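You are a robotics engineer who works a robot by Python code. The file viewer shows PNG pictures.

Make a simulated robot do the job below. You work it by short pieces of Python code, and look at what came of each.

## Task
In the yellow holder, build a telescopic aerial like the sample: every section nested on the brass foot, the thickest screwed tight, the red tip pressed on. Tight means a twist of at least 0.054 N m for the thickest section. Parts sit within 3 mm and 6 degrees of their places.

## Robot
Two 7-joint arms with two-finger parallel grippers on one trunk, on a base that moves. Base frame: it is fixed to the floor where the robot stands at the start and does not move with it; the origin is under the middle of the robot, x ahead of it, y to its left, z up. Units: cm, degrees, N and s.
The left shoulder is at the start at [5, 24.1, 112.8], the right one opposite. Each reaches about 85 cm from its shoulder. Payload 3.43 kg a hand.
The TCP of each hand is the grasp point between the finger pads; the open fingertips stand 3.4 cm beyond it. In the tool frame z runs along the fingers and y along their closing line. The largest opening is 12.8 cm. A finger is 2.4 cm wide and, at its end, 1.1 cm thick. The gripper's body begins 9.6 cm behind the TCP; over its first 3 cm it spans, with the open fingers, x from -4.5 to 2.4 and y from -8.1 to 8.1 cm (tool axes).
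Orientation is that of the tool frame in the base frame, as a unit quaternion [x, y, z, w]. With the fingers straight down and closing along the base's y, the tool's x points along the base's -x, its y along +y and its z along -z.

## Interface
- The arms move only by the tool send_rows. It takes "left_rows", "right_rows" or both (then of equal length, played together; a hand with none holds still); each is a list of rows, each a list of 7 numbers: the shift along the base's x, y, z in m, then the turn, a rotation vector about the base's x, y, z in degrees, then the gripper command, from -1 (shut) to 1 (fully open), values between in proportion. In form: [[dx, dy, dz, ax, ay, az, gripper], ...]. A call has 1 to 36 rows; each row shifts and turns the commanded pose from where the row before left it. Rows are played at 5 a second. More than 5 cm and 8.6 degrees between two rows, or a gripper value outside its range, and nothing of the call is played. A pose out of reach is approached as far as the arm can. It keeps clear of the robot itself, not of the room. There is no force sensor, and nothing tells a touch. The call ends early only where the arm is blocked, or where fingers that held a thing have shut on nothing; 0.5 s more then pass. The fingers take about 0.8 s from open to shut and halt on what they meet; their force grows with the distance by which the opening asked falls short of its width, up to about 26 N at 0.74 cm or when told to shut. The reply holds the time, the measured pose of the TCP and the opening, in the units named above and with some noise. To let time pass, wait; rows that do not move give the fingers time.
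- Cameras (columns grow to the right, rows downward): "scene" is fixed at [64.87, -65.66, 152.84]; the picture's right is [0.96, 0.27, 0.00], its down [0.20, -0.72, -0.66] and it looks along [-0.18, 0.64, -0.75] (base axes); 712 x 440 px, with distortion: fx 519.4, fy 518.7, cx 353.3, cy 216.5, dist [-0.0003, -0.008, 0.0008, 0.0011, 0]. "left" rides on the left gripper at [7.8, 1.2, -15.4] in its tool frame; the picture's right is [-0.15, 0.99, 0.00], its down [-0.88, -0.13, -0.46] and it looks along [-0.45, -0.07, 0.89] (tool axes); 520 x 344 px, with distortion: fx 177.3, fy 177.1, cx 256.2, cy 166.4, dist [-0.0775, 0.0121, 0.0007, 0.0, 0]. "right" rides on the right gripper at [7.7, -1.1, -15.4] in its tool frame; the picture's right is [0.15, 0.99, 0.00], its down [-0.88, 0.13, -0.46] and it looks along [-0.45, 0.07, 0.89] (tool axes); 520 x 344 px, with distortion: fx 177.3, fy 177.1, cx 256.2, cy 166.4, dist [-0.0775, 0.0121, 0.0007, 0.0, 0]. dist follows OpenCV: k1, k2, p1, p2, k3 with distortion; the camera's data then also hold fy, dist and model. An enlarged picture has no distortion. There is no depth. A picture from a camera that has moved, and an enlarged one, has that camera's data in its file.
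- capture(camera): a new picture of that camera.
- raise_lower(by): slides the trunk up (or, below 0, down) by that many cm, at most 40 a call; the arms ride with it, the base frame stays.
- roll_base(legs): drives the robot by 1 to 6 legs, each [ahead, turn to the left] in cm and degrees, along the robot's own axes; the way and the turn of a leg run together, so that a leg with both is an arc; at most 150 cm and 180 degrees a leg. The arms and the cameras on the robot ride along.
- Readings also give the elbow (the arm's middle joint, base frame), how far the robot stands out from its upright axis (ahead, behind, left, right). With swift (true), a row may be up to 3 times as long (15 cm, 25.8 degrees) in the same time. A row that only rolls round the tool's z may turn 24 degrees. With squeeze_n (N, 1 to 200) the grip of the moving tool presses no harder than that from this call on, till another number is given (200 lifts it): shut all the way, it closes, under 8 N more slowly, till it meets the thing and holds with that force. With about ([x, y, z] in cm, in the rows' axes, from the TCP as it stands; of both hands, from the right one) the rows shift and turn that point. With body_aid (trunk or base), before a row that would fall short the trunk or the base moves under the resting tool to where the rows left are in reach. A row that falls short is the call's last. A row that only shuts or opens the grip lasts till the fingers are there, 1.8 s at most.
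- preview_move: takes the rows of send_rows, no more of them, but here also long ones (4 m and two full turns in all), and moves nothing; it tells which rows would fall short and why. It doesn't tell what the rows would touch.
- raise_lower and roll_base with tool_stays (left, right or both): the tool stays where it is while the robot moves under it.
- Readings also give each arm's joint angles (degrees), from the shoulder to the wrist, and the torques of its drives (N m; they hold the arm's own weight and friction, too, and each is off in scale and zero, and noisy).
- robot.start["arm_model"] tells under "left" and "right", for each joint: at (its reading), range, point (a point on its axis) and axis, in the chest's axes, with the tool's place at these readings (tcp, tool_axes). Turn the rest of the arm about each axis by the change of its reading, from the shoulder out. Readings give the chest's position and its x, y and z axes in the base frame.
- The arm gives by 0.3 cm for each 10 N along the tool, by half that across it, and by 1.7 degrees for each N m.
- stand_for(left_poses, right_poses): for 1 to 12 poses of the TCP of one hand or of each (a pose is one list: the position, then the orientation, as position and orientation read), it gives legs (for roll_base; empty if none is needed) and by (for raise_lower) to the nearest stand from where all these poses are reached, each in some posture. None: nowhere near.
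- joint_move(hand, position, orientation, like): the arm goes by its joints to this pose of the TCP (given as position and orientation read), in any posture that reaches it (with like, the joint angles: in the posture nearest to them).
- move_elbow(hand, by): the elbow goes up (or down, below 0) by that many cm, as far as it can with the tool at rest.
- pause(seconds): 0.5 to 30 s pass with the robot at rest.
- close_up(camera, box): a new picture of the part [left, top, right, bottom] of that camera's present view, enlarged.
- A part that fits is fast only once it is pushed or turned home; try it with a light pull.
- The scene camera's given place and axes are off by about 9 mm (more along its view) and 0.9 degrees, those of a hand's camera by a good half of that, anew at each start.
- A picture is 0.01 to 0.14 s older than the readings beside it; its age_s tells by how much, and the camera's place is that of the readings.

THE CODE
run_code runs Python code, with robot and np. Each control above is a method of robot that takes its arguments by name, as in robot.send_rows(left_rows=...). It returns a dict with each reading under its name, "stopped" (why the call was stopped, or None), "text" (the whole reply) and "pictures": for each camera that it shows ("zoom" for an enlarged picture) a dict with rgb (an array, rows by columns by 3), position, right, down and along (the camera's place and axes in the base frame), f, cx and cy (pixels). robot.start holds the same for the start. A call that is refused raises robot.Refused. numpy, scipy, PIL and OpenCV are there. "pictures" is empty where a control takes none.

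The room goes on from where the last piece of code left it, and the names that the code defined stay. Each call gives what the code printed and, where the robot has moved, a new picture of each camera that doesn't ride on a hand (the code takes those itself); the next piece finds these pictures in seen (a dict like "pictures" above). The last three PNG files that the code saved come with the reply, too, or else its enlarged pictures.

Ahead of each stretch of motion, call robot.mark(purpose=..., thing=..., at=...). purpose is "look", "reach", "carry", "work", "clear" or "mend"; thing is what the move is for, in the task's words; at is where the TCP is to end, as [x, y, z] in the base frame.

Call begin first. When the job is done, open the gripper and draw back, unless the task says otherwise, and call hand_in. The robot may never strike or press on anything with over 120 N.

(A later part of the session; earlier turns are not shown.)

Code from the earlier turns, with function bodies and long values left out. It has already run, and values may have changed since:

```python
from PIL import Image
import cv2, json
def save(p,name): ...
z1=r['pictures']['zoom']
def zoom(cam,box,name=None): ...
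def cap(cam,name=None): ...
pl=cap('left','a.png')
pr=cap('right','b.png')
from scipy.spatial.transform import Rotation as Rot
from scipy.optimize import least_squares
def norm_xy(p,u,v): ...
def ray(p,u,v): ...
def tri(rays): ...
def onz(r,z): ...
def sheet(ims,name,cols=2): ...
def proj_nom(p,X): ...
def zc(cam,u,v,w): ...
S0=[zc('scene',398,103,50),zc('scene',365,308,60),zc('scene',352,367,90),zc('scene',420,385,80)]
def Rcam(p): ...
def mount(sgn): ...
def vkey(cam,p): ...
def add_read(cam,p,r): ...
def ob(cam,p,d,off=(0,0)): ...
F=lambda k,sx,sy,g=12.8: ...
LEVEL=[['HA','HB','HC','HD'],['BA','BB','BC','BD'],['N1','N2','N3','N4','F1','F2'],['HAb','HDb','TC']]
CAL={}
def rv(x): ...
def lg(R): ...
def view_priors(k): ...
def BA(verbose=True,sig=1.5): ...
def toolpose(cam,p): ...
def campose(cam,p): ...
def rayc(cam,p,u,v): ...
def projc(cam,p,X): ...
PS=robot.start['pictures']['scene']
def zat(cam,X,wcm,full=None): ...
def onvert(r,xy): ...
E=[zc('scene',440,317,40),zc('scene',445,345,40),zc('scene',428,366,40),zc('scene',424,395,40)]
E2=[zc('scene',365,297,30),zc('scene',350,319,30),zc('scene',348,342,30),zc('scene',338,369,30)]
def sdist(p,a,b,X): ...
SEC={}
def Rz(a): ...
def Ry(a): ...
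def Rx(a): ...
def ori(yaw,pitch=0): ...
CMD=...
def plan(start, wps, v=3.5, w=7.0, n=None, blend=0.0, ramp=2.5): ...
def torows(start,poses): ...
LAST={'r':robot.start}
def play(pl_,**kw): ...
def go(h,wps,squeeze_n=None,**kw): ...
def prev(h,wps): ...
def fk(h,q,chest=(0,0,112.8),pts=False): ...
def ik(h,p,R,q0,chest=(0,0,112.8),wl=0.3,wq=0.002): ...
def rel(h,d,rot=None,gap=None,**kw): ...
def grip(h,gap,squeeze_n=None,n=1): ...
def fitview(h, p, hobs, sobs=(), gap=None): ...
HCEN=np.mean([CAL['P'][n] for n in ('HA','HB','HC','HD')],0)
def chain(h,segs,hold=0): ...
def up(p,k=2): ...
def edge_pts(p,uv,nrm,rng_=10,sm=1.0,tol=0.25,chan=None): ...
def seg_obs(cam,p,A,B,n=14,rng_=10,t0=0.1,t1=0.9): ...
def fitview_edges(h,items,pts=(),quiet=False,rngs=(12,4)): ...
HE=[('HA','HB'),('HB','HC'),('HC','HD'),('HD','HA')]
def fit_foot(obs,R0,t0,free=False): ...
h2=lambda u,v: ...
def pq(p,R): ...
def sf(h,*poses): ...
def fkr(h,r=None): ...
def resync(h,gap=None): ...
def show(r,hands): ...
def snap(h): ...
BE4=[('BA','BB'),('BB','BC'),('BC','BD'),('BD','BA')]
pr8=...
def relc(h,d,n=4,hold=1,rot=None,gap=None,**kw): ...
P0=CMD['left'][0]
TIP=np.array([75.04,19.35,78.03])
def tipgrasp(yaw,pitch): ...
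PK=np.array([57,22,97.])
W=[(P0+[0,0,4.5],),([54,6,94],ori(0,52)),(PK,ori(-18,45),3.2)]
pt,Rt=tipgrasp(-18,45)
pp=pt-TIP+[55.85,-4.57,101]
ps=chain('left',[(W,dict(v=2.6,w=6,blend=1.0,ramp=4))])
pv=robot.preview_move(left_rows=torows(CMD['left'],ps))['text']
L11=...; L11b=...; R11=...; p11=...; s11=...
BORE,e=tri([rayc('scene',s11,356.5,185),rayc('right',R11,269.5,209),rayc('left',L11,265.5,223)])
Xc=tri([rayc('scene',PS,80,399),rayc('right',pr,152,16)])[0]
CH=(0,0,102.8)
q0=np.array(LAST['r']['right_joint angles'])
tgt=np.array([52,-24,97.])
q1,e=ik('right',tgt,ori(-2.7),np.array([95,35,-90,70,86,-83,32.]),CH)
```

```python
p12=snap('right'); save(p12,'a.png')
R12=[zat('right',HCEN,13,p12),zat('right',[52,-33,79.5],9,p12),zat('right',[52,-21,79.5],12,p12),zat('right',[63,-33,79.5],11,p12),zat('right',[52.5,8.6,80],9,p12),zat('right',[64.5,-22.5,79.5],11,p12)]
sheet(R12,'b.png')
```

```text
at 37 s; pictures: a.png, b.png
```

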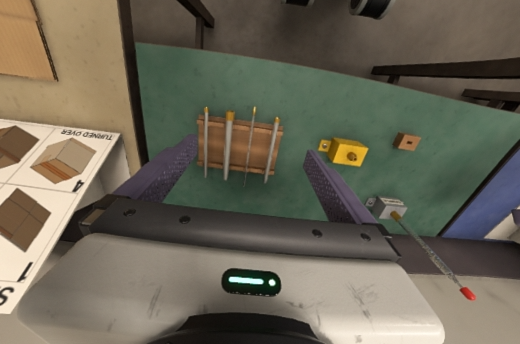

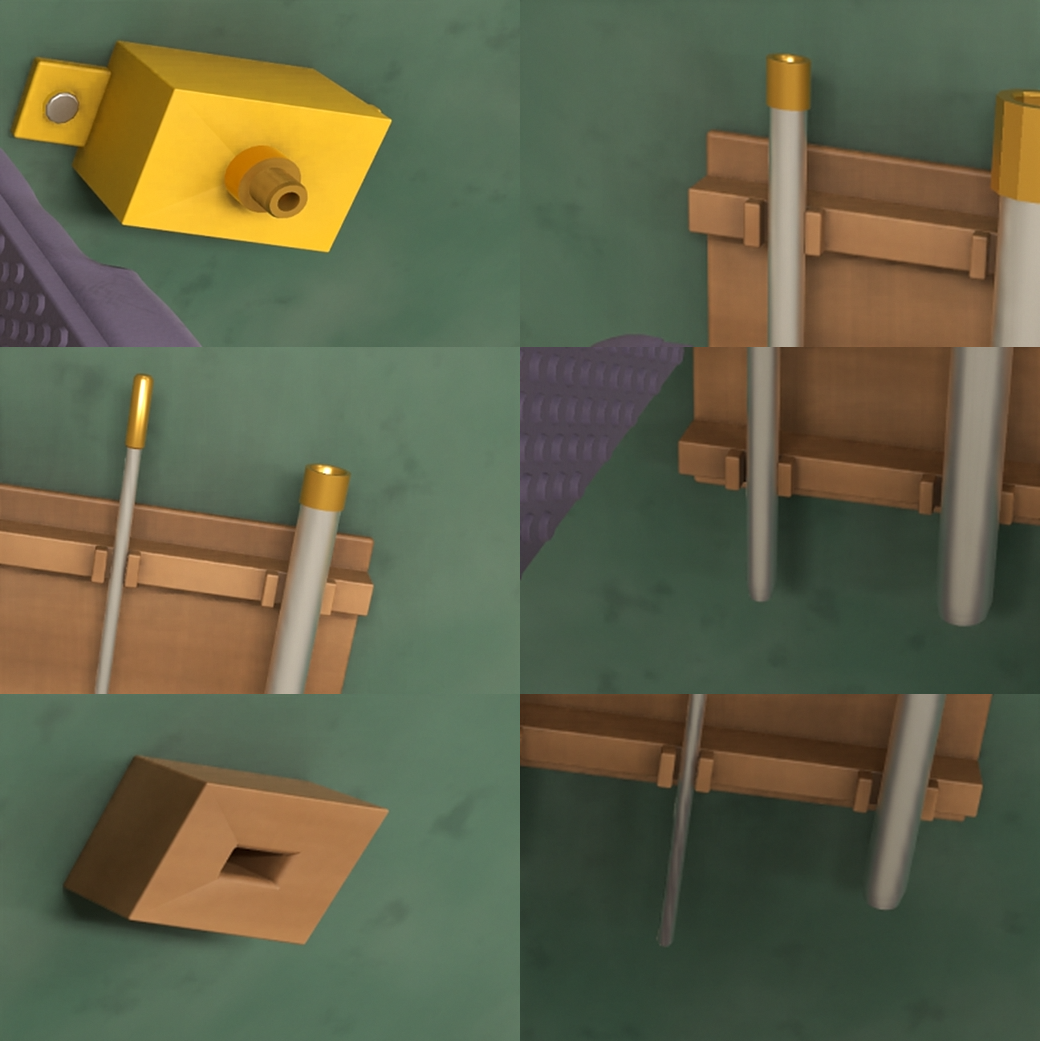

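```python
ob('right',R12[0],dict(HA=(391,120),HB=(329,251),HC=(122,224),HD=(174,89),HDb=(120,41),boltm=(62,108),bore=(288,201)))
ob('right',R12[1],dict(N1=(689,189),N2=(689,232)),off=(520,0))
ob('right',R12[2],dict(N3=(373,584),N4=(368,616)),off=(0,347))
ob('right',R12[3],dict(F1=(679,442),F2=(679,473)),off=(520,347))
ob('right',R12[4],dict(BA=(388,811),BB=(305,944),BC=(130,919),BD=(206,783)),off=(0,694))
ob('right',R12[5],dict(F3=(982,785),F4=(977,816)),off=(520,694)); ob('scene',E[0],dict(F3=(216,76),F4=(288,95)))
LEVEL[2]+=['F3','F4']
ob('left',L11,dict(HA=(270,91),HB=(426,172),HD=(123,161),bore=(265.5,223),boltp=(401,19)))
ob('left',L11b,dict(BA=(988,522),BB=(1119,644),BC=(984,713),BD=(844,605)),off=(712,443))
ob('scene',s11,dict(HA=(249,68),HB=(578,143),bore=(356.5,185)))
BA()
HCEN=np.mean([CAL['P'][n] for n in ('HA','HB','HC','HD')],0); BORE=CAL['P']['bore']
def cyl_obs(cam,p,A,B,rad,n=24,rng_=8,skip=None):
    # returns camera centre and the rays through the middle of the outline
    R,c=campose(cam,p); d=(B-A)/np.linalg.norm(B-A); side=np.cross(d,A-c); side/=np.linalg.norm(side)
    Xs=np.array([A+t*(B-A) for t in np.linspace(0,1,n)])
    if skip: Xs=Xs[[not skip(x) for x in Xs]]
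    u1=projc(cam,p,Xs+rad*side);u2=projc(cam,p,Xs-rad*side); nr=(u1-u2); w=np.linalg.norm(nr,axis=1); nr/=w[:,None]
    rg=min(rng_,0.45*w.min())
    e1,o1=edge_pts(p,u1,nr,rg); e2,o2=edge_pts(p,u2,nr,rg); ok=o1&o2&(np.abs(np.linalg.norm(e1-e2,axis=1)-w)<0.08*w+1)
    return [(c,rayc(cam,p,*m)[1]) for m in ((e1+e2)/2)[ok]]
def cyl_fit(views,A,B,rad,rngs=(14,6,4),skip=None):
    A=np.array(A,float);B=np.array(B,float)
    for rg in rngs:
        Os=[cyl_obs(cam,p,A,B,rad,rng_=rg,skip=skip) for cam,p in views]; O=[o for x in Os for o in x]
        if not O: print('no edges'); return A,B
        C=np.array([o[0] for o in O]);D=np.array([o[1] for o in O]); d=(B-A)/np.linalg.norm(B-A); U=np.linalg.svd(d[None])[2][1:]
        def res(x):
            a=A+x[:2]@U;b=B+x[2:]@U;n=np.cross(D,b-a);n/=np.linalg.norm(n,axis=1)[:,None]; return np.r_[((C-a)*n).sum(1)/0.01,x/0.3]
        s=least_squares(res,np.zeros(4),loss='soft_l1'); A=A+s.x[:2]@U;B=B+s.x[2:]@U
    print('  cyl n',[len(x) for x in Os],'med res',np.median(np.abs(s.fun[:-4]))*0.01); return A,B
RAD=dict(rod=0.15,t2=0.307,t3=0.46,t4=0.63); LEN={}
R12w=zat('right',[57.5,-26.5,79.5],27,p12)
for n in SEC:
    pa,a,pb,b={'t3':(E2[0],(286,211),E[0],(448,260)),'rod':(E2[1],(261,193),E[1],(474,264)),'t4':(E2[2],(279,208),E[2],(470,252)),'t2':(E2[3],(286,199),E[3],(467,259))}[n]
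    z=CAL['P']['N1'][2]+RAD[n]; A=onz(rayc('scene',pa,*a),z);B=onz(rayc('scene',pb,*b),z)
    a_,b_=cyl_fit([('scene',z1),('right',R12w)],A+0.15*(B-A),A+0.9*(B-A),RAD[n]); d=(b_-a_)/0.75; A2=a_-0.15*d;B2=A2+d
    SEC[n]=(A2,B2); LEN[n]=np.linalg.norm(d); print(n,A,B,A2,B2,LEN[n],np.degrees(np.arctan2(d[1],d[0])))
save(R12w,'a.png')
```

```text
cost 47.74983905896078 n 233 rms 0.42525218588197927
scene [ 0.241 -1.363  0.823] [-0.479  0.171  0.641] sd [0.075 0.082 0.071] [0.137 0.102 0.142]
left [ 0.352 -0.199 -0.248] [ 0.264  0.003 -0.62 ] sd [0.104 0.078 0.07 ] [0.042 0.031 0.053]
right [-0.617 -0.095  0.255] [ 0.392  0.437 -0.62 ] sd [0.112 0.086 0.075] [0.046 0.039 0.059]
fg [1.168 0.086 3.4  ]
BA [51.1   10.668 79.979] [0.041 0.037 0.056]
BB [54.06  10.533 79.984] [0.042 0.038 0.056]
BC [53.866  6.56  79.983] [0.041 0.035 0.056]
BD [50.901  6.698 79.979] [0.04  0.035 0.056]
F1 [ 61.485 -35.233  79.338] [0.065 0.058 0.07 ]
F2 [ 62.238 -35.25   79.341] [0.065 0.059 0.07 ]
F3 [ 62.302 -18.507  79.338] [0.053 0.046 0.07 ]
F4 [ 63.068 -18.532  79.336] [0.054 0.046 0.07 ]
HA [54.017 -1.503 81.966] [0.038 0.033 0.056]
HAb [54.    -1.485 78.073] [0.047 0.037 0.076]
HB [57.975 -1.683 81.966] [0.04  0.035 0.056]
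HC [57.686 -7.655 81.968] [0.043 0.036 0.056]
HD [53.732 -7.451 81.963] [0.04  0.038 0.057]
HDb [53.726 -7.406 78.047] [0.046 0.039 0.069]
N1 [ 52.523 -34.801  79.335] [0.056 0.055 0.07 ]
N2 [ 53.276 -34.823  79.34 ] [0.057 0.056 0.07 ]
N3 [ 53.301 -18.078  79.338] [0.046 0.043 0.07 ]
N4 [ 54.073 -18.089  79.337] [0.047 0.043 0.07 ]
SA [67.818 14.847 81.968] [0.061 0.058 0.057]
SB [71.767 14.681 81.967] [0.067 0.068 0.057]
SC [71.472  8.709 81.967] [0.063 0.059 0.057]
SD [67.538  8.881 81.966] [0.057 0.051 0.057]
TC [44.103 37.794 78.066] [0.063 0.09  0.078]
boltm [55.638 -8.783 78.766] [0.049 0.05  0.085]
boltp [56.063 -0.361 78.708] [0.046 0.039 0.083]
bore [55.824 -4.574 83.784] [0.039 0.043 0.062]
foot0 [52.48   8.6   81.821] [0.041 0.04  0.064]
tiptop [75.075 19.34  79.496] [0.068 0.073 0.076]
  cyl n [4, 4] med res 0.00929856523583572
t3 [ 50.593 -19.616  79.795] [ 64.995 -20.35   79.795] [ 50.598 -19.588  79.469] [ 64.984 -20.59   80.53 ] 14.458936109632768 -3.9813287360002456
  cyl n [1, 2] med res 2.207007092636104e-06
rod [ 48.969 -23.985  79.485] [ 66.779 -24.852  79.485] [ 48.968 -24.01   79.483] [ 66.779 -24.852  79.471] 17.830878336463652 -2.706496247317592
  cyl n [17, 4] med res 0.004709748377038636
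t4 [ 50.155 -28.4    79.965] [ 64.774 -29.077  79.965] [ 50.138 -28.642  80.312] [ 64.791 -29.016  79.738] 14.668854415329301 -1.4638095901453687
  cyl n [10, 3] med res 0.007866858156052814
t2 [ 49.952 -32.847  79.642] [ 64.959 -33.564  79.642] [ 49.952 -32.851  79.617] [ 64.958 -33.583  79.752] 15.024931155493952 -2.7901433669670093
at 37 s; pictures: a.png
```

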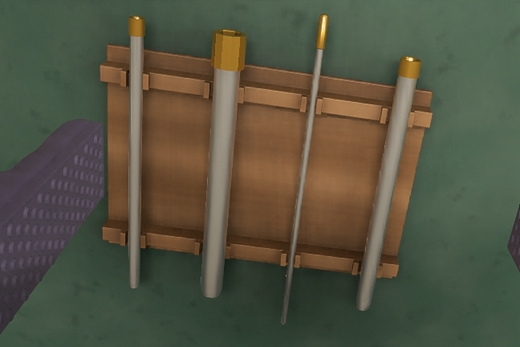

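```python
for n in SEC:
    pa,a,pb,b={'t3':(E2[0],(286,211),E[0],(448,260)),'rod':(E2[1],(261,193),E[1],(474,264)),'t4':(E2[2],(279,208),E[2],(470,252)),'t2':(E2[3],(286,199),E[3],(467,259))}[n]
    z=CAL['P']['N1'][2]+RAD[n]; A=onz(rayc('scene',pa,*a),z);B=onz(rayc('scene',pb,*b),z); SEC[n]=(A,B); LEN[n]=np.linalg.norm(B-A)
def ov_cyl(img,cam,p,A,B,rad,col=(255,0,255),ends=True):
    R,c=campose(cam,p); A=np.array(A,float);B=np.array(B,float); d=(B-A)/np.linalg.norm(B-A); side=np.cross(d,A-c); side/=np.linalg.norm(side); o=np.cross(d,side)
    pts=[A+t*(B-A)+s*rad*side for t in np.linspace(0,1,max(8,int(np.linalg.norm(B-A)*6))) for s in (1,-1)]
    if ends: pts+=[X+rad*(np.cos(a)*side+np.sin(a)*o) for X in (A,B) for a in np.linspace(0,2*np.pi,25)]
    for u,v in projc(cam,p,pts):
        if 0<=u<img.shape[1]-1 and 0<=v<img.shape[0]-1: img[int(round(v)),int(round(u))]=col; img[int(v):int(v)+2,int(u):int(u)+2]=col
    return img
ims=[]
for i in (1,2,3,5):
    im=R12[i]['rgb'].copy()
    for n in SEC: ov_cyl(im,'right',R12[i],*SEC[n],RAD[n])
    ims.append(im)
sheet(ims,'a.png'); print(LEN)
print('plate',tri([rayc('right',R12[1],187,133),rayc('scene',S0[2],274,376)]))
YAW=20; RV=ori(YAW,90)
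def grasp_pose(n,L,ztip=78.6):
    A,B=SEC[n]; d=(B-A)/LEN[n]; p=A+L*d; dep=ztip+3.4-p[2]; p=p.copy(); p[2]=ztip+3.4
    return p,ori(np.degrees(np.arctan2(d[1],d[0]))),np.array([L,0,dep])
pg,Rg,eT=grasp_pose('rod',8.5)
W=[(pg+[0,0,4],Rg,2.4),(pg,),(pg+[0,0,5],),(BORE+[0,0,2]-RV@eT,RV),(BORE-[0,0,1]-RV@eT,),(BORE+[0,0,19]-RV@eT,),(BORE-[0,0,1]-RV@eT,)]
ps=chain('right',[(W,dict(v=4.9,w=8.5,ramp=1))]); print(len(ps),robot.preview_move(right_rows=torows(CMD['right'],ps))['text'])
for n in SEC: prev('right',[grasp_pose(n,8)[:2]])
```

```text
{'t3': np.float64(14.420212205322796), 'rod': np.float64(17.830865950982137), 't4': np.float64(14.633838499676948), 't2': np.float64(15.024619012220475)}
plate (array([ 51.744, -34.775,  78.145]), [0.006482053174358495, 0.006482053174360653])
25 every row is in reach
every row is in reach
every row is in reach
every row is in reach
every row is in reach
at 37 s; pictures: scene, a.png
```

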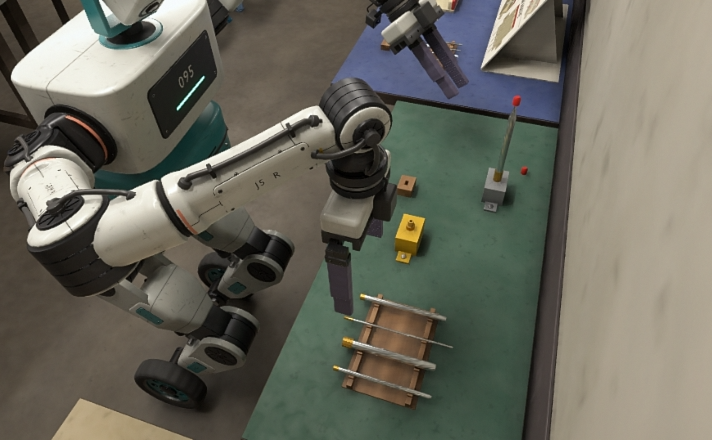

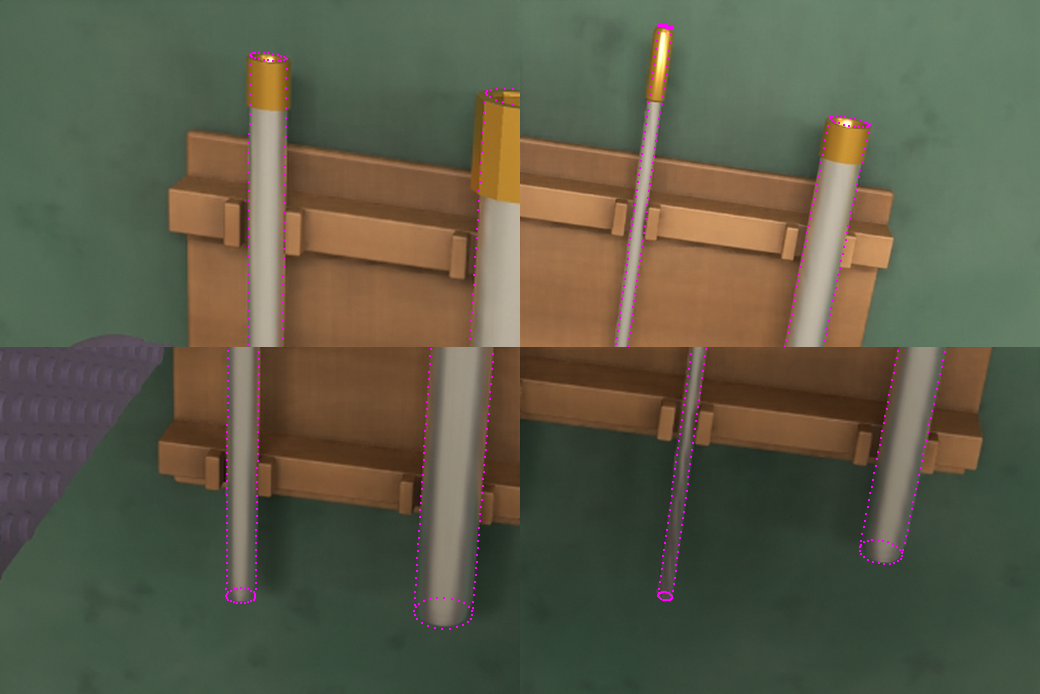

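```python
RE=[('N1','N2'),('N3','N4'),('F1','F2'),('F3','F4')]
def rack_view(n,L):
    p=snap('right'); A,B=SEC[n]; X=A+L*(B-A)/LEN[n]
    a=zat('right',X,9,p); b=zat('right',A+0.12*(B-A),9,p); ims=[]
    for z in (a,b):
        im=z['rgb'].copy(); ov_cyl(im,'right',z,A,B,RAD[n]); ims.append(im)
    R,t=toolpose('right',p); print('ends in tool',R.T@(A-t),R.T@(B-t),'tip z',t[2]-3.4)
    sheet(ims,'a.png'); return p,R,t
pg,Rg,eT=grasp_pose('rod',9.3,78.62)
robot.mark(purpose='reach',thing='thinnest section',at=[float(x) for x in pg])
r=play({'right':chain('right',[([(pg+[0,0,5],Rg,2.2),(pg,)],dict(v=2.4,blend=1.5,ramp=4))],hold=2)},squeeze_n=200)
p13,R,t=rack_view('rod',9.3)
```

```text
right t 39.8 cmd [ 58.258 -24.437  82.02 ] read-cmd [ 0.042  0.027 -0.2  ] rot [ 0.226 -0.12  -0.192] gap 2.24 stopped None
   q [98.5, 32.5, -100.4, 66.2, 99.0, -87.4, 35.9] tau [16.53, -0.75, 5.2, -0.88, 0.03, -0.03, -0.08] elbow [31.77, -39.49, 106.49] chest z 102.77
   fk-cmd [-0.025  0.019 -0.112] [ 0.192 -0.14  -0.257]
ends in tool [ 9.302 -0.042  2.361] [-8.528  0.017  2.399] tip z 78.46600298464031
at 40 s; pictures: scene, a.png
```

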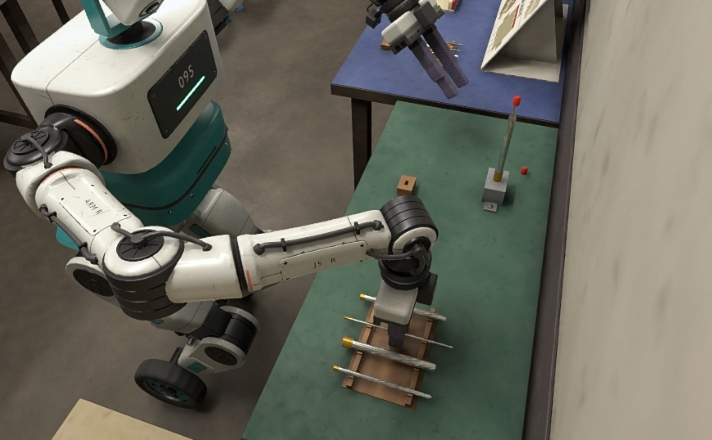

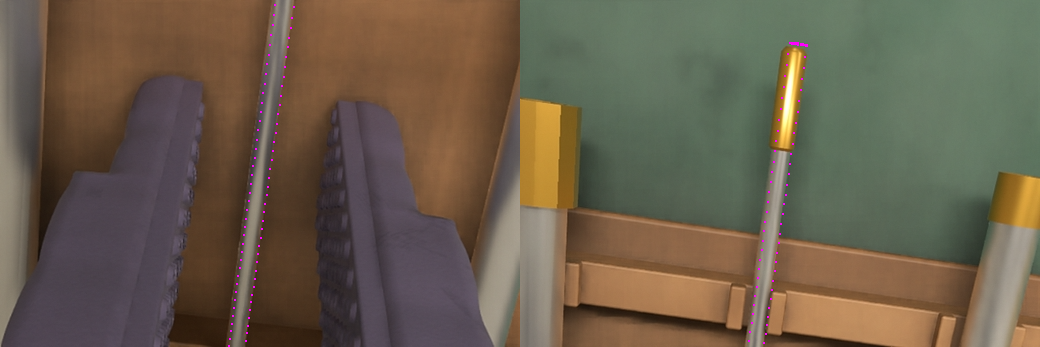

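```python
P=CMD['right'][0]+[0,-0.06,0.03]
r=play({'right':[[P,Rg,2.2],[P,Rg,0]]},squeeze_n=15)
RB=[215,40,305,190]
g0=zoom('right',[205,125,300,190]); g0b=zoom('right',[225,50,300,100])
robot.mark(purpose='carry',thing='thinnest section',at=[float(x) for x in BORE-[0,0,0.9]-RV@eT])
r=relc('right',[0,0,1.5],n=4,hold=0)
g1=zoom('right',[205,125,300,190]); g1b=zoom('right',[225,50,300,100])
sheet([g0,g0b,g1,g1b],'a.png')
```

```text
right t 41.3 cmd [ 58.258 -24.497  82.05 ] read-cmd [-0.078 -0.033 -0.18 ] rot [ 0.226 -0.12  -0.192] gap 0.23 stopped None
   q [98.4, 32.6, -100.4, 66.1, 98.9, -87.5, 35.7] tau [16.4, -0.41, 5.09, -0.91, -0.02, -0.01, -0.08] elbow [31.94, -38.94, 106.26] chest z 102.77
   fk-cmd [-0.043 -0.108 -0.227] [ 0.072 -0.026 -0.25 ]
right t 42.5 cmd [ 58.258 -24.497  83.55 ] read-cmd [ 0.112 -0.063 -0.02 ] rot [ 0.226 -0.12  -0.192] gap 0.23 stopped None
   q [99.7, 32.3, -99.5, 65.4, 99.3, -89.3, 35.3] tau [16.86, -0.99, 5.12, -0.8, 0.0, -0.08, -0.03] elbow [31.81, -39.09, 107.21] chest z 102.77
   fk-cmd [ 0.09  -0.034 -0.017] [ 0.189 -0.179 -0.134]
at 43 s; pictures: scene, a.png
```

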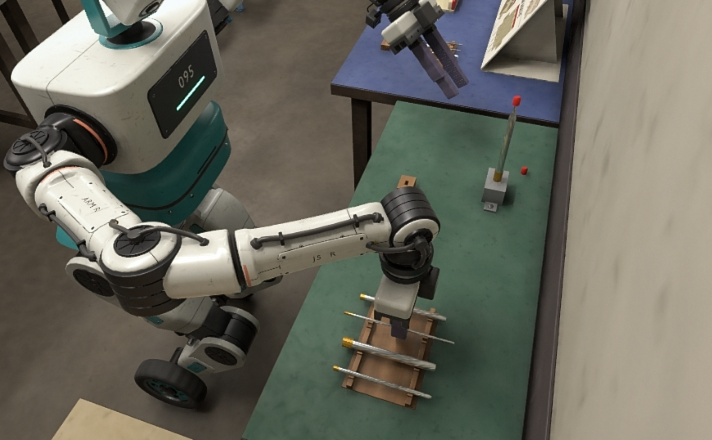

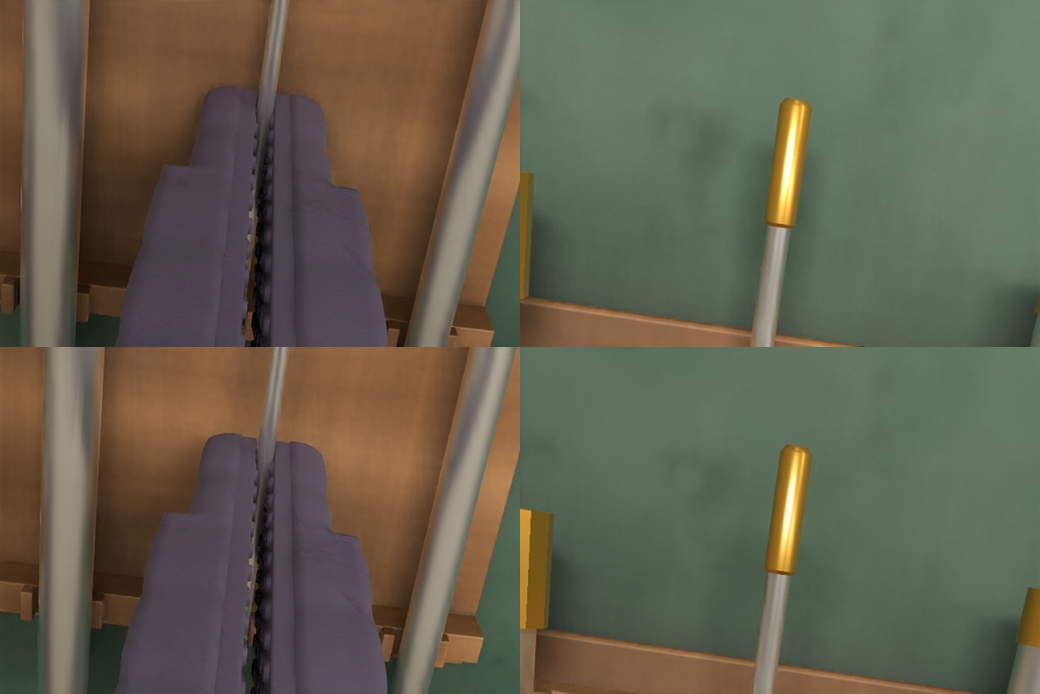

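```python
def slerp(Ra,Rb,u): return Rot.from_rotvec(u*Rot.from_matrix(Rb@Ra.T).as_rotvec()).as_matrix()@Ra
eT=np.array([9.27,0,2.36]); Ph=BORE+[0,0,1.0]-RV@eT; P=CMD['right'][0]
ps=chain('right',[([(P+[-0.5,1,5],slerp(Rg,RV,0.1)),(Ph+[0,-0.3,2.5],slerp(Rg,RV,0.98)),(Ph,RV)],dict(v=2.2,w=6,blend=1.5,ramp=4))],hold=2)
for p_,R_,g_ in ps: print(p_+R_@eT,end=' ')
pv=robot.preview_move(right_rows=torows(CMD['right'],ps))['text']; print(len(ps),pv)
if pv.startswith('every'):
    r=play({'right':ps})
    p14=snap('right'); save(p14,'a.png'); pl14=snap('left')
    s14=zat('scene',BORE+[0,0,0.5],6); R14=zat('right',BORE+[0,0,0.3],7,p14); L14=zat('left',BORE,10,pl14); R14b=zat('right',HCEN-[0,0,1],12,p14)
    sheet([s14,R14,L14,R14b],'b.png')
```

```text
[ 48.992 -24.007  81.371] [ 48.974 -23.89   81.914] [ 48.957 -23.692  82.822] [ 48.963 -23.206  83.655] [ 49.026 -22.468  84.247] [ 49.165 -21.493  84.385] [ 49.391 -20.328  84.2  ] [ 49.689 -19.136  84.054] [ 50.053 -17.922  83.967] [ 50.475 -16.687  83.945] [ 50.95  -15.429  83.995] [ 51.47  -14.149  84.12 ] [ 52.027 -12.848  84.325] [ 52.612 -11.525  84.614] [ 53.218 -10.182  84.99 ] [53.834 -8.82  85.453] [54.453 -7.44  86.006] [55.01  -6.213 86.233] [55.458 -5.224 86.256] [55.707 -4.722 85.786] [55.795 -4.611 85.034] [55.824 -4.574 84.784] [55.824 -4.574 84.784] [55.824 -4.574 84.784] 24 every row is in reach
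right t 47.4 cmd [53.607 -5.381 94.054] read-cmd [-0.167 -0.059 -0.014] rot [ 0.    -0.     0.204] gap 0.23 stopped None
   q [85.8, 40.7, -105.1, 129.3, -18.2, -70.6, 102.4] tau [12.26, 0.61, 5.9, 1.3, -1.0, -0.23, -0.12] elbow [29.73, -42.92, 100.77] chest z 102.86
   fk-cmd [-0.157  0.013 -0.011] [ 0.06  -0.054  0.291]
at 47 s; pictures: scene, a.png, b.png
```

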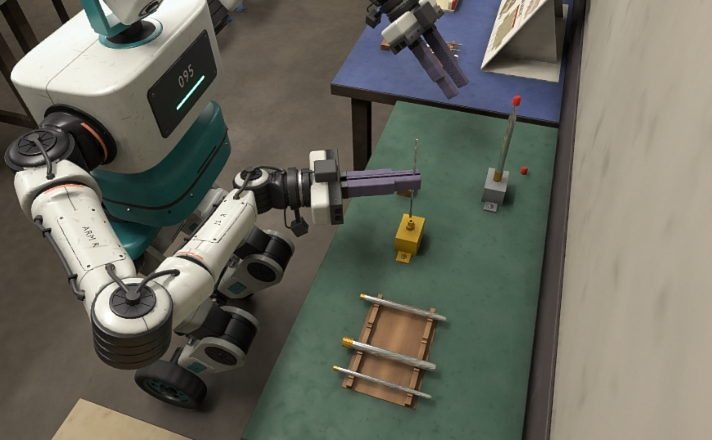

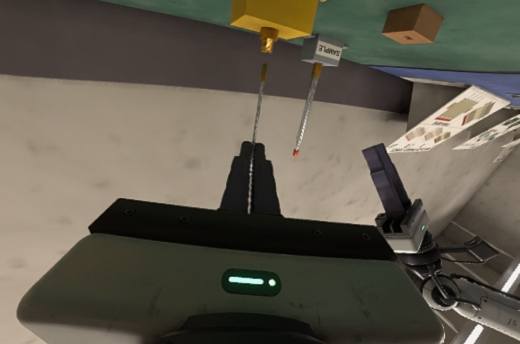

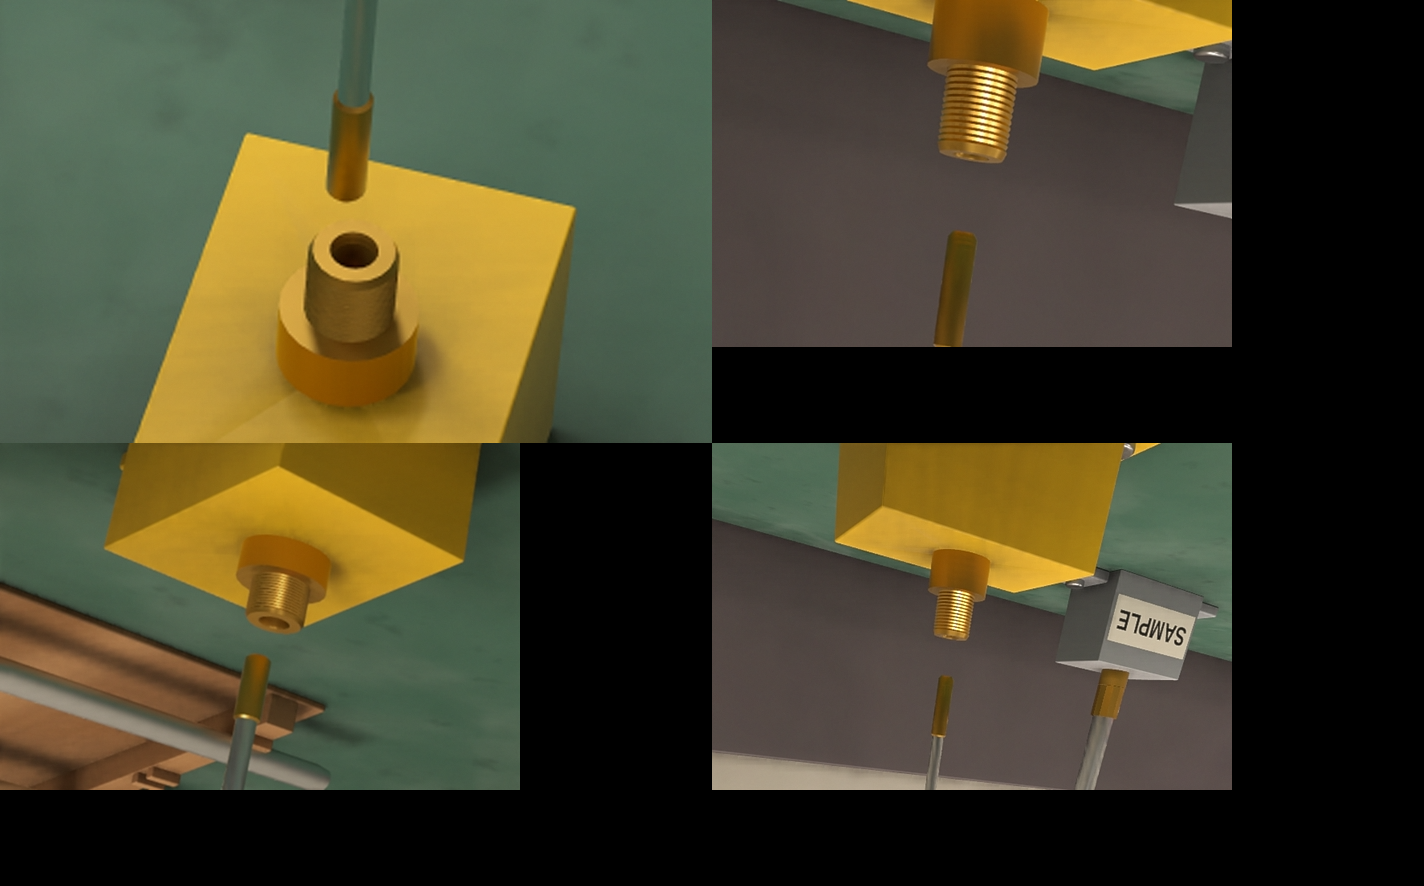

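```python
ob('right',R14b,dict(HD=(884,505),HC=(834,542),HA=(1094,574),HB=(1015,592),SD=(1101,660),SC=(1056,662),SA=(1178,680)),off=(712,443))
ob('right',R14,dict(bore=(971.5,156.5),HB=(1096,70)),off=(712,0))
BA(False); BORE=CAL['P']['bore']; HCEN=np.mean([CAL['P'][n] for n in ('HA','HB','HC','HD')],0); print(BORE)
R14c=zat('right',BORE+[0,0,1.5],7,p14); s14c=zat('scene',BORE+[0,0,18],6); R14d=zat('right',BORE+[0,0,8],7,p14)
def pad(p): 
    return p['rgb']
sheet([R14c,s14c,R14d],'a.png')
Image.fromarray(cv2.resize(s14['rgb'][60:310,250:450],None,fx=4,fy=4,interpolation=cv2.INTER_CUBIC)).save('b.png')
```

```text
cost 51.95367535619115 n 263 rms 0.43588663095135327
[55.821 -4.583 83.792]
at 47 s; pictures: a.png, b.png
```

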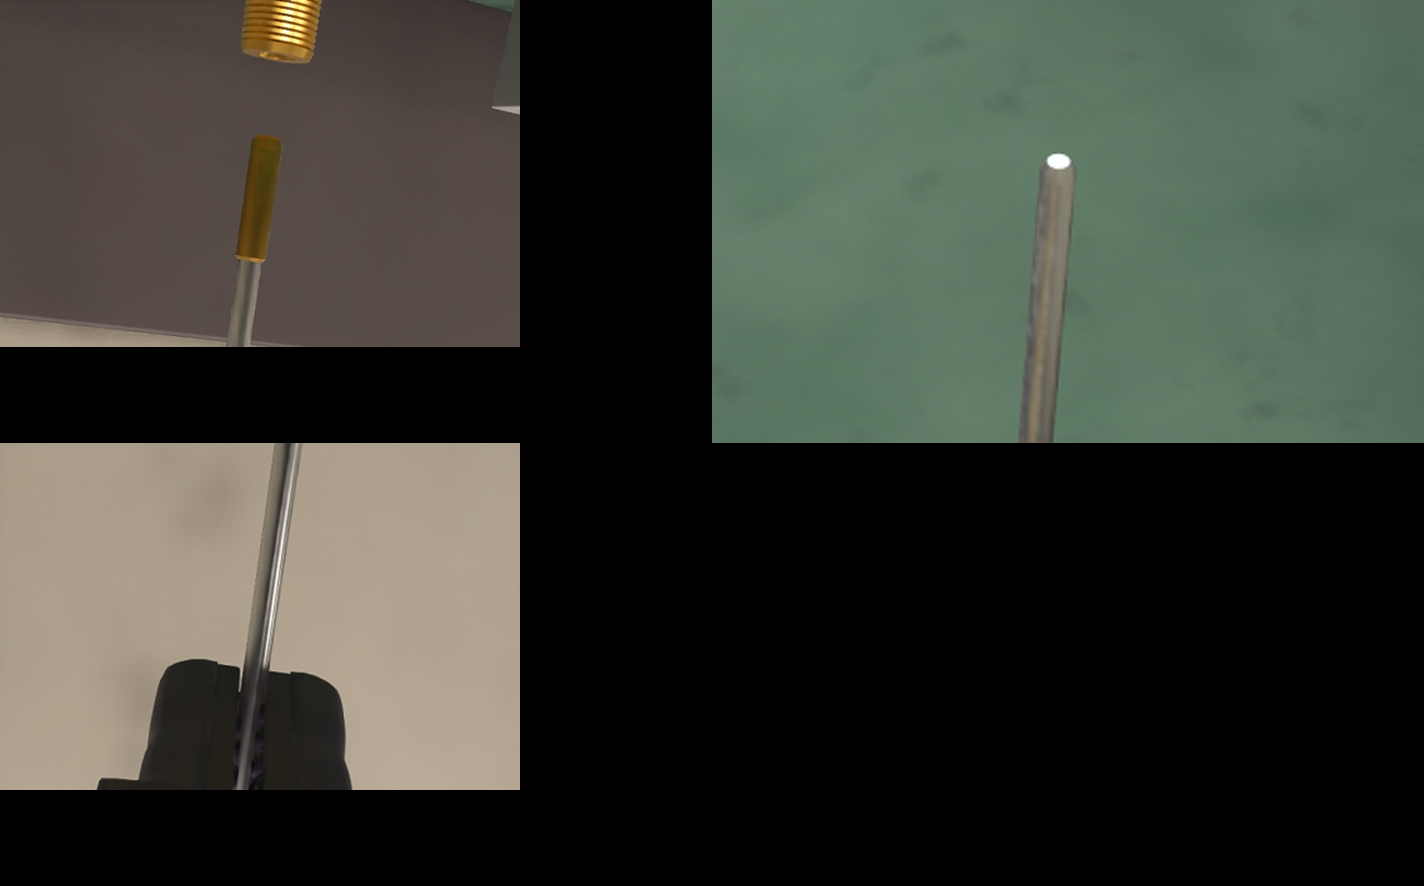

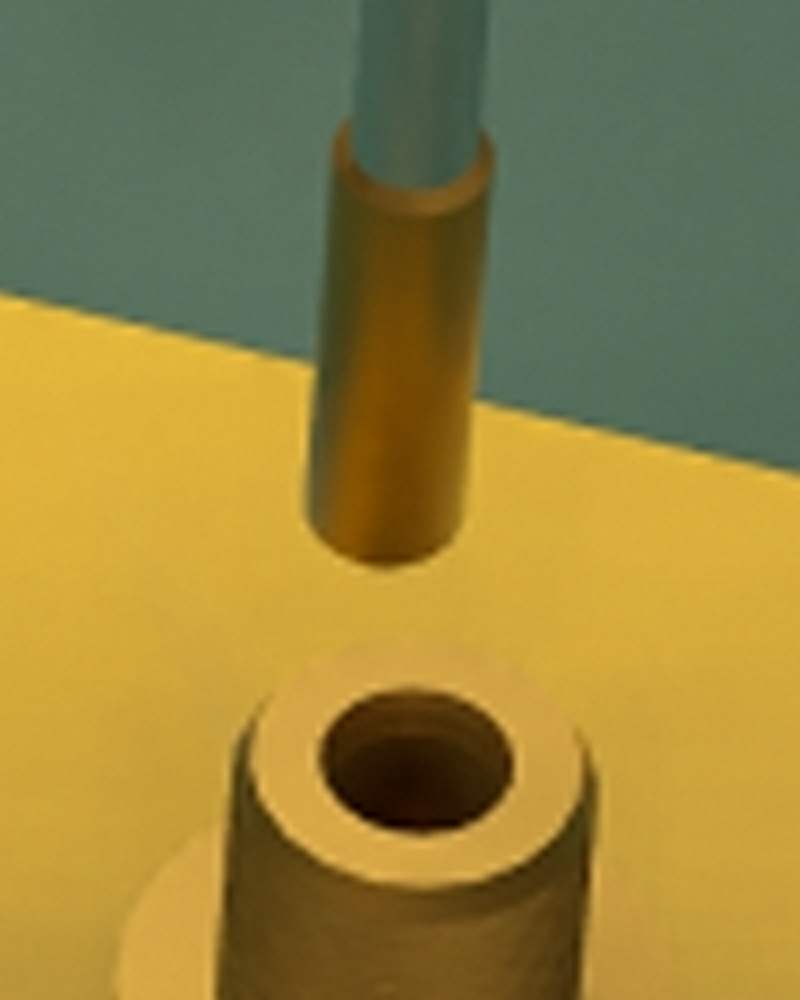

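```python
E_,e=tri([rayc('scene',s14,345.9,191.4),rayc('right',R14c,267,136.5)]); print('end',E_-BORE,e)
T_,e=tri([rayc('scene',s14,353.4,95.9),rayc('right',R14c,251,261)]); print('plug top',T_-BORE,e)
def on_ray_at(r,X0,dist,near):
    o,d=r; b=(X0-o)@d; q=np.sqrt(max(dist**2-np.linalg.norm(X0-o-b*d)**2,0)); return min([o+(b+q)*d,o+(b-q)*d],key=lambda x:np.linalg.norm(x-near))
TOP=on_ray_at(rayc('scene',s14c,346,161),E_,LEN['rod'],E_+[0,0,17.8]); print('top',TOP-BORE,np.degrees((TOP-E_)[:2]/17.8))
R,t=toolpose('right',p14); print('tool',R.T@(E_-t),R.T@(TOP-t),t-CMD['right'][0],Rot.from_matrix(R@RV.T).as_rotvec(degrees=True))
im=R14d['rgb'].copy(); ov_cyl(im,'right',R14d,E_,TOP,0.15); 
fitview('left',pl14,[(L14,'HA',(278,22)),(L14,'HB',(463,119)),(L14,'HD',(104,105)),(L14,'bore',(273,180))])
im2=L14['rgb'].copy(); ov_cyl(im2,'left',L14,E_,T_,0.215); sheet([im,im2],'a.png')
```

```text
end [-0.139 -0.015  0.973] [0.004399675869517365, 0.0043996758695045]
plug top [-0.147  0.001  2.569] [0.007248134611912517, 0.007248134611921443]
top [-0.128 -0.092 18.803] [ 0.034 -0.246]
tool [ 9.263 -0.014  2.349] [-8.568 -0.089  2.34 ] [-0.137 -0.019 -0.028] [ 0.009 -0.023  0.236]
fit [57.086 21.959 96.824] act-cmd [ 0.086 -0.041 -0.176] [ 0.033  0.036 -0.026] res [-0.3  1.3  0.4 -1.  -0.4 -0.1  0.2 -0.3  0.   0.6 -0.4 -0.6 -0.2 -0.1]
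at 47 s; pictures: a.png
```

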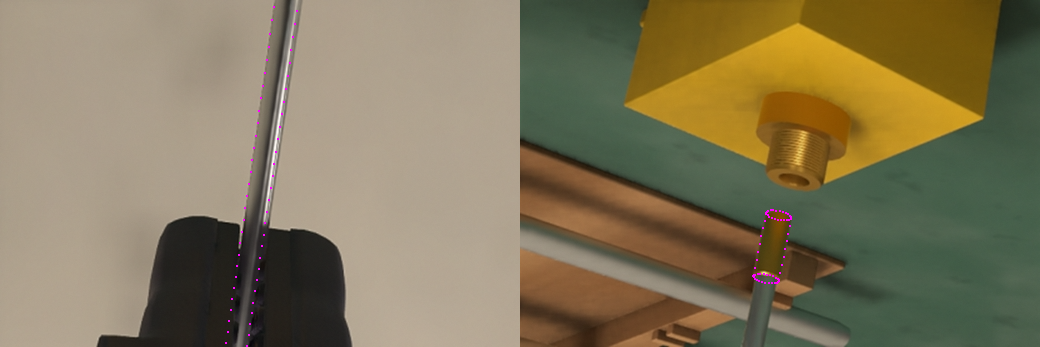

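```python
def crop(p,uv,w=130,h=170,k=4):
    u0=int(round(uv[0]-w/2));v0=int(round(uv[1]-h/2)); H,W=p['rgb'].shape[:2]; u0=min(max(u0,0),W-w); v0=min(max(v0,0),H-h)
    q=dict(p); q['rgb']=cv2.resize(p['rgb'][v0:v0+h,u0:u0+w],None,fx=k,fy=k,interpolation=cv2.INTER_CUBIC)
    q['f']=p['f']*k; q['cx']=(p['cx']-u0+0.5)*k-0.5; q['cy']=(p['cy']-v0+0.5)*k-0.5; return q
def look(X,h='right',k=2,w=260,hh=330,name='a.png',third=None):
    p=snap(h); s=zat('scene',X,6); z=zat(h,X,7,p)
    s=crop(s,projc('scene',s,X),w,hh,k); z=crop(z,projc(h,z,X),w,hh,k); L=[s,z]
    if third:
        p3=snap(third); y=zat(third,X,7,p3); L.append(crop(y,projc(third,y,X),w,hh,k))
    sheet(L,name,cols=3); return L
r=relc('right',[0.125,0.015,-0.8],n=4)
s15,R15=look(BORE+[0,0,0.3])
```

```text
right t 48.6 cmd [53.732 -5.366 93.254] read-cmd [ 0.058 -0.124 -0.034] rot [ 0.    -0.     0.363] gap 0.23 stopped None
   q [84.7, 40.7, -105.4, 128.3, -19.7, -70.0, 102.9] tau [11.53, -0.22, 5.62, 1.0, -1.13, -0.31, -0.07] elbow [29.62, -43.0, 100.06] chest z 102.86
   fk-cmd [ 0.017 -0.103  0.048] [ 0.008 -0.13   0.257]
at 49 s; pictures: scene, a.png
```

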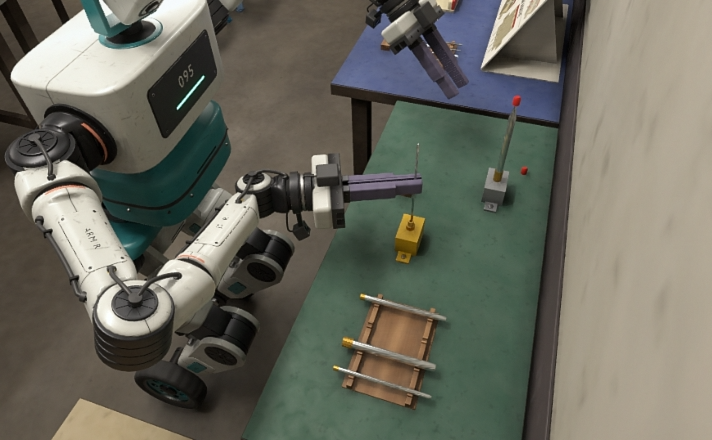

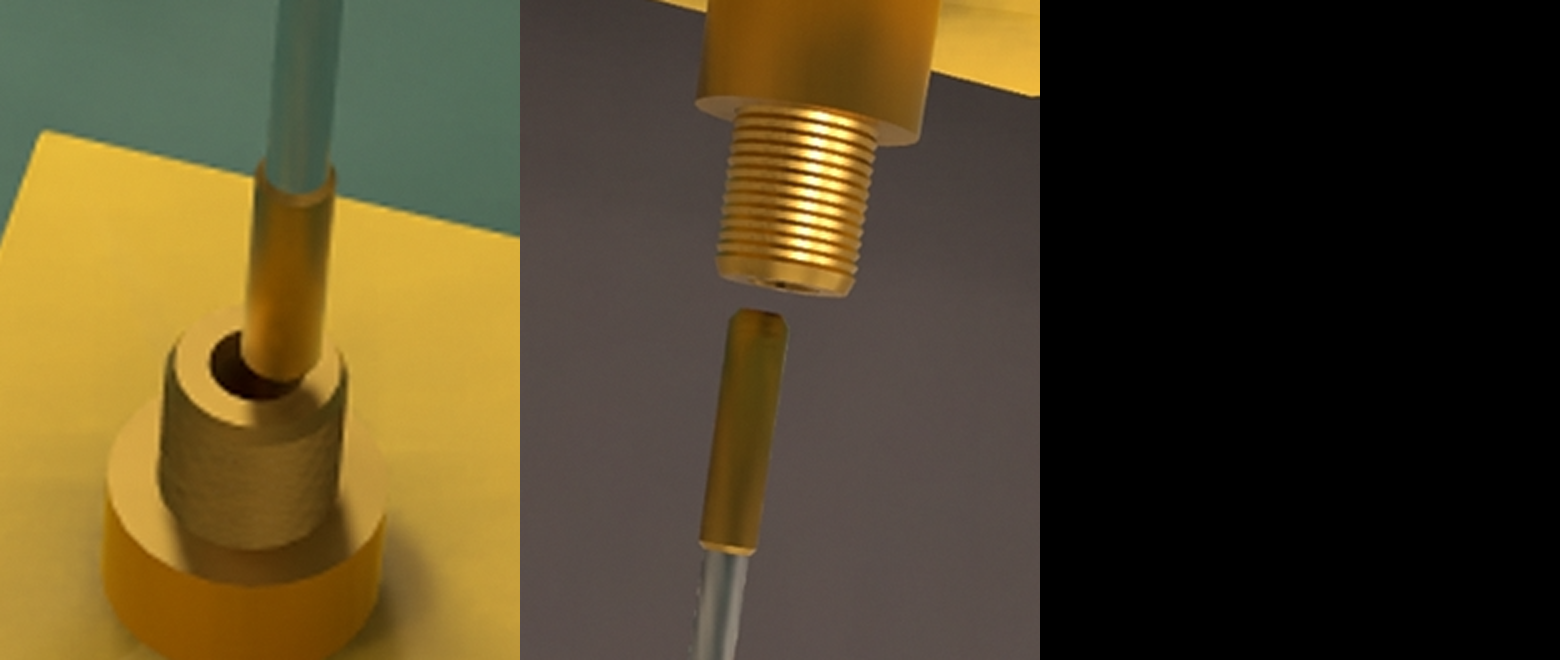

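```python
def fix1(h,z,X,uv,quiet=True):
    # shift the view's pose across the ray so that the known point X falls on uv
    k=vkey(h,z); CAL['V'].pop(k,None); R,t=toolpose(h,z); o,d=rayc(h,z,*uv); X=np.array(X); CAL['V'][k]=(R,t+(X-o)-((X-o)@d)*d)
fix1('right',R15,BORE,(784-520,286))
E_,e=tri([rayc('scene',s15,281,358),rayc('right',R15,759-520,311)]); print('end',E_-BORE,e)
T_,e=tri([rayc('scene',s15,295,176),rayc('right',R15,727-520,548)]); print('plug top',T_-BORE,e)
d=BORE-E_
r=relc('right',[0.7*d[0],0.7*d[1],-0.04],n=2)
s15,R15=look(BORE+[0,0,0.3])
```

```text
end [ 0.149 -0.094  0.183] [0.01378144013391059, 0.013781440133908448]
plug top [ 0.138 -0.097  1.754] [0.004202959994031117, 0.004202959994043906]
right t 49.3 cmd [53.627 -5.3   93.214] read-cmd [ 0.053 -0.23   0.066] rot [ 0.    -0.     0.363] gap 0.23 stopped None
   q [84.6, 40.8, -105.4, 128.5, -19.7, -70.1, 102.9] tau [11.52, 0.58, 5.7, 1.17, -1.1, -0.26, -0.09] elbow [29.46, -42.98, 99.92] chest z 102.86
   fk-cmd [ 0.023 -0.207  0.026] [ 0.059 -0.011  0.249]
at 49 s; pictures: scene, a.png
```

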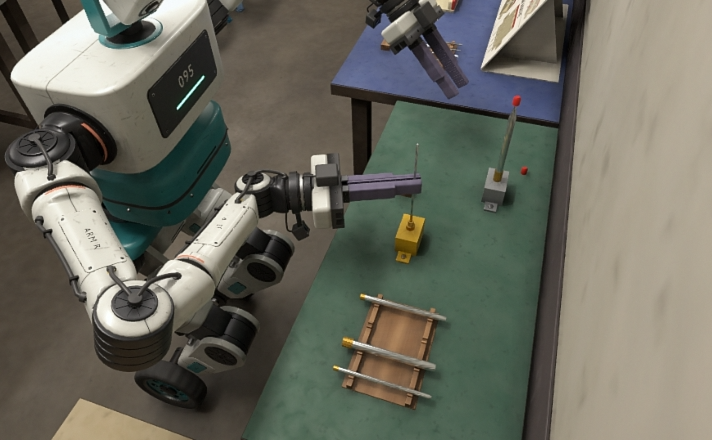

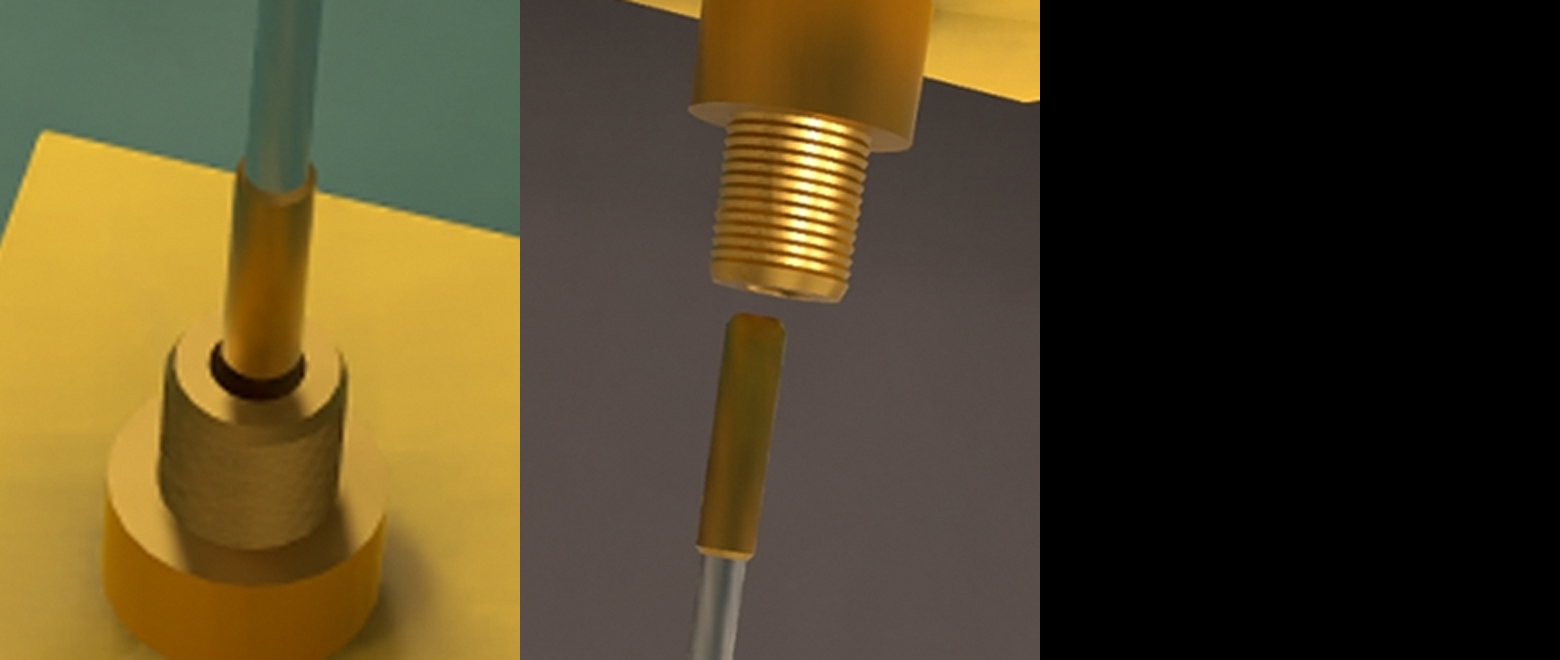

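```python
r=relc('right',[-0.02,0.10,-0.03],n=2)
s15,R15=look(BORE+[0,0,0.3])
```

```text
right t 50.0 cmd [53.607 -5.2   93.184] read-cmd [-0.027 -0.21   0.276] rot [0.08  0.014 0.284] gap 0.23 stopped None
   q [84.6, 40.4, -105.2, 128.5, -19.4, -70.5, 102.6] tau [12.43, -0.21, 5.79, 1.43, -1.01, -0.3, -0.12] elbow [29.53, -42.91, 99.92] chest z 102.86
   fk-cmd [ 0.004 -0.124  0.151] [-0.003 -0.034  0.18 ]
at 50 s; pictures: scene, a.png
```

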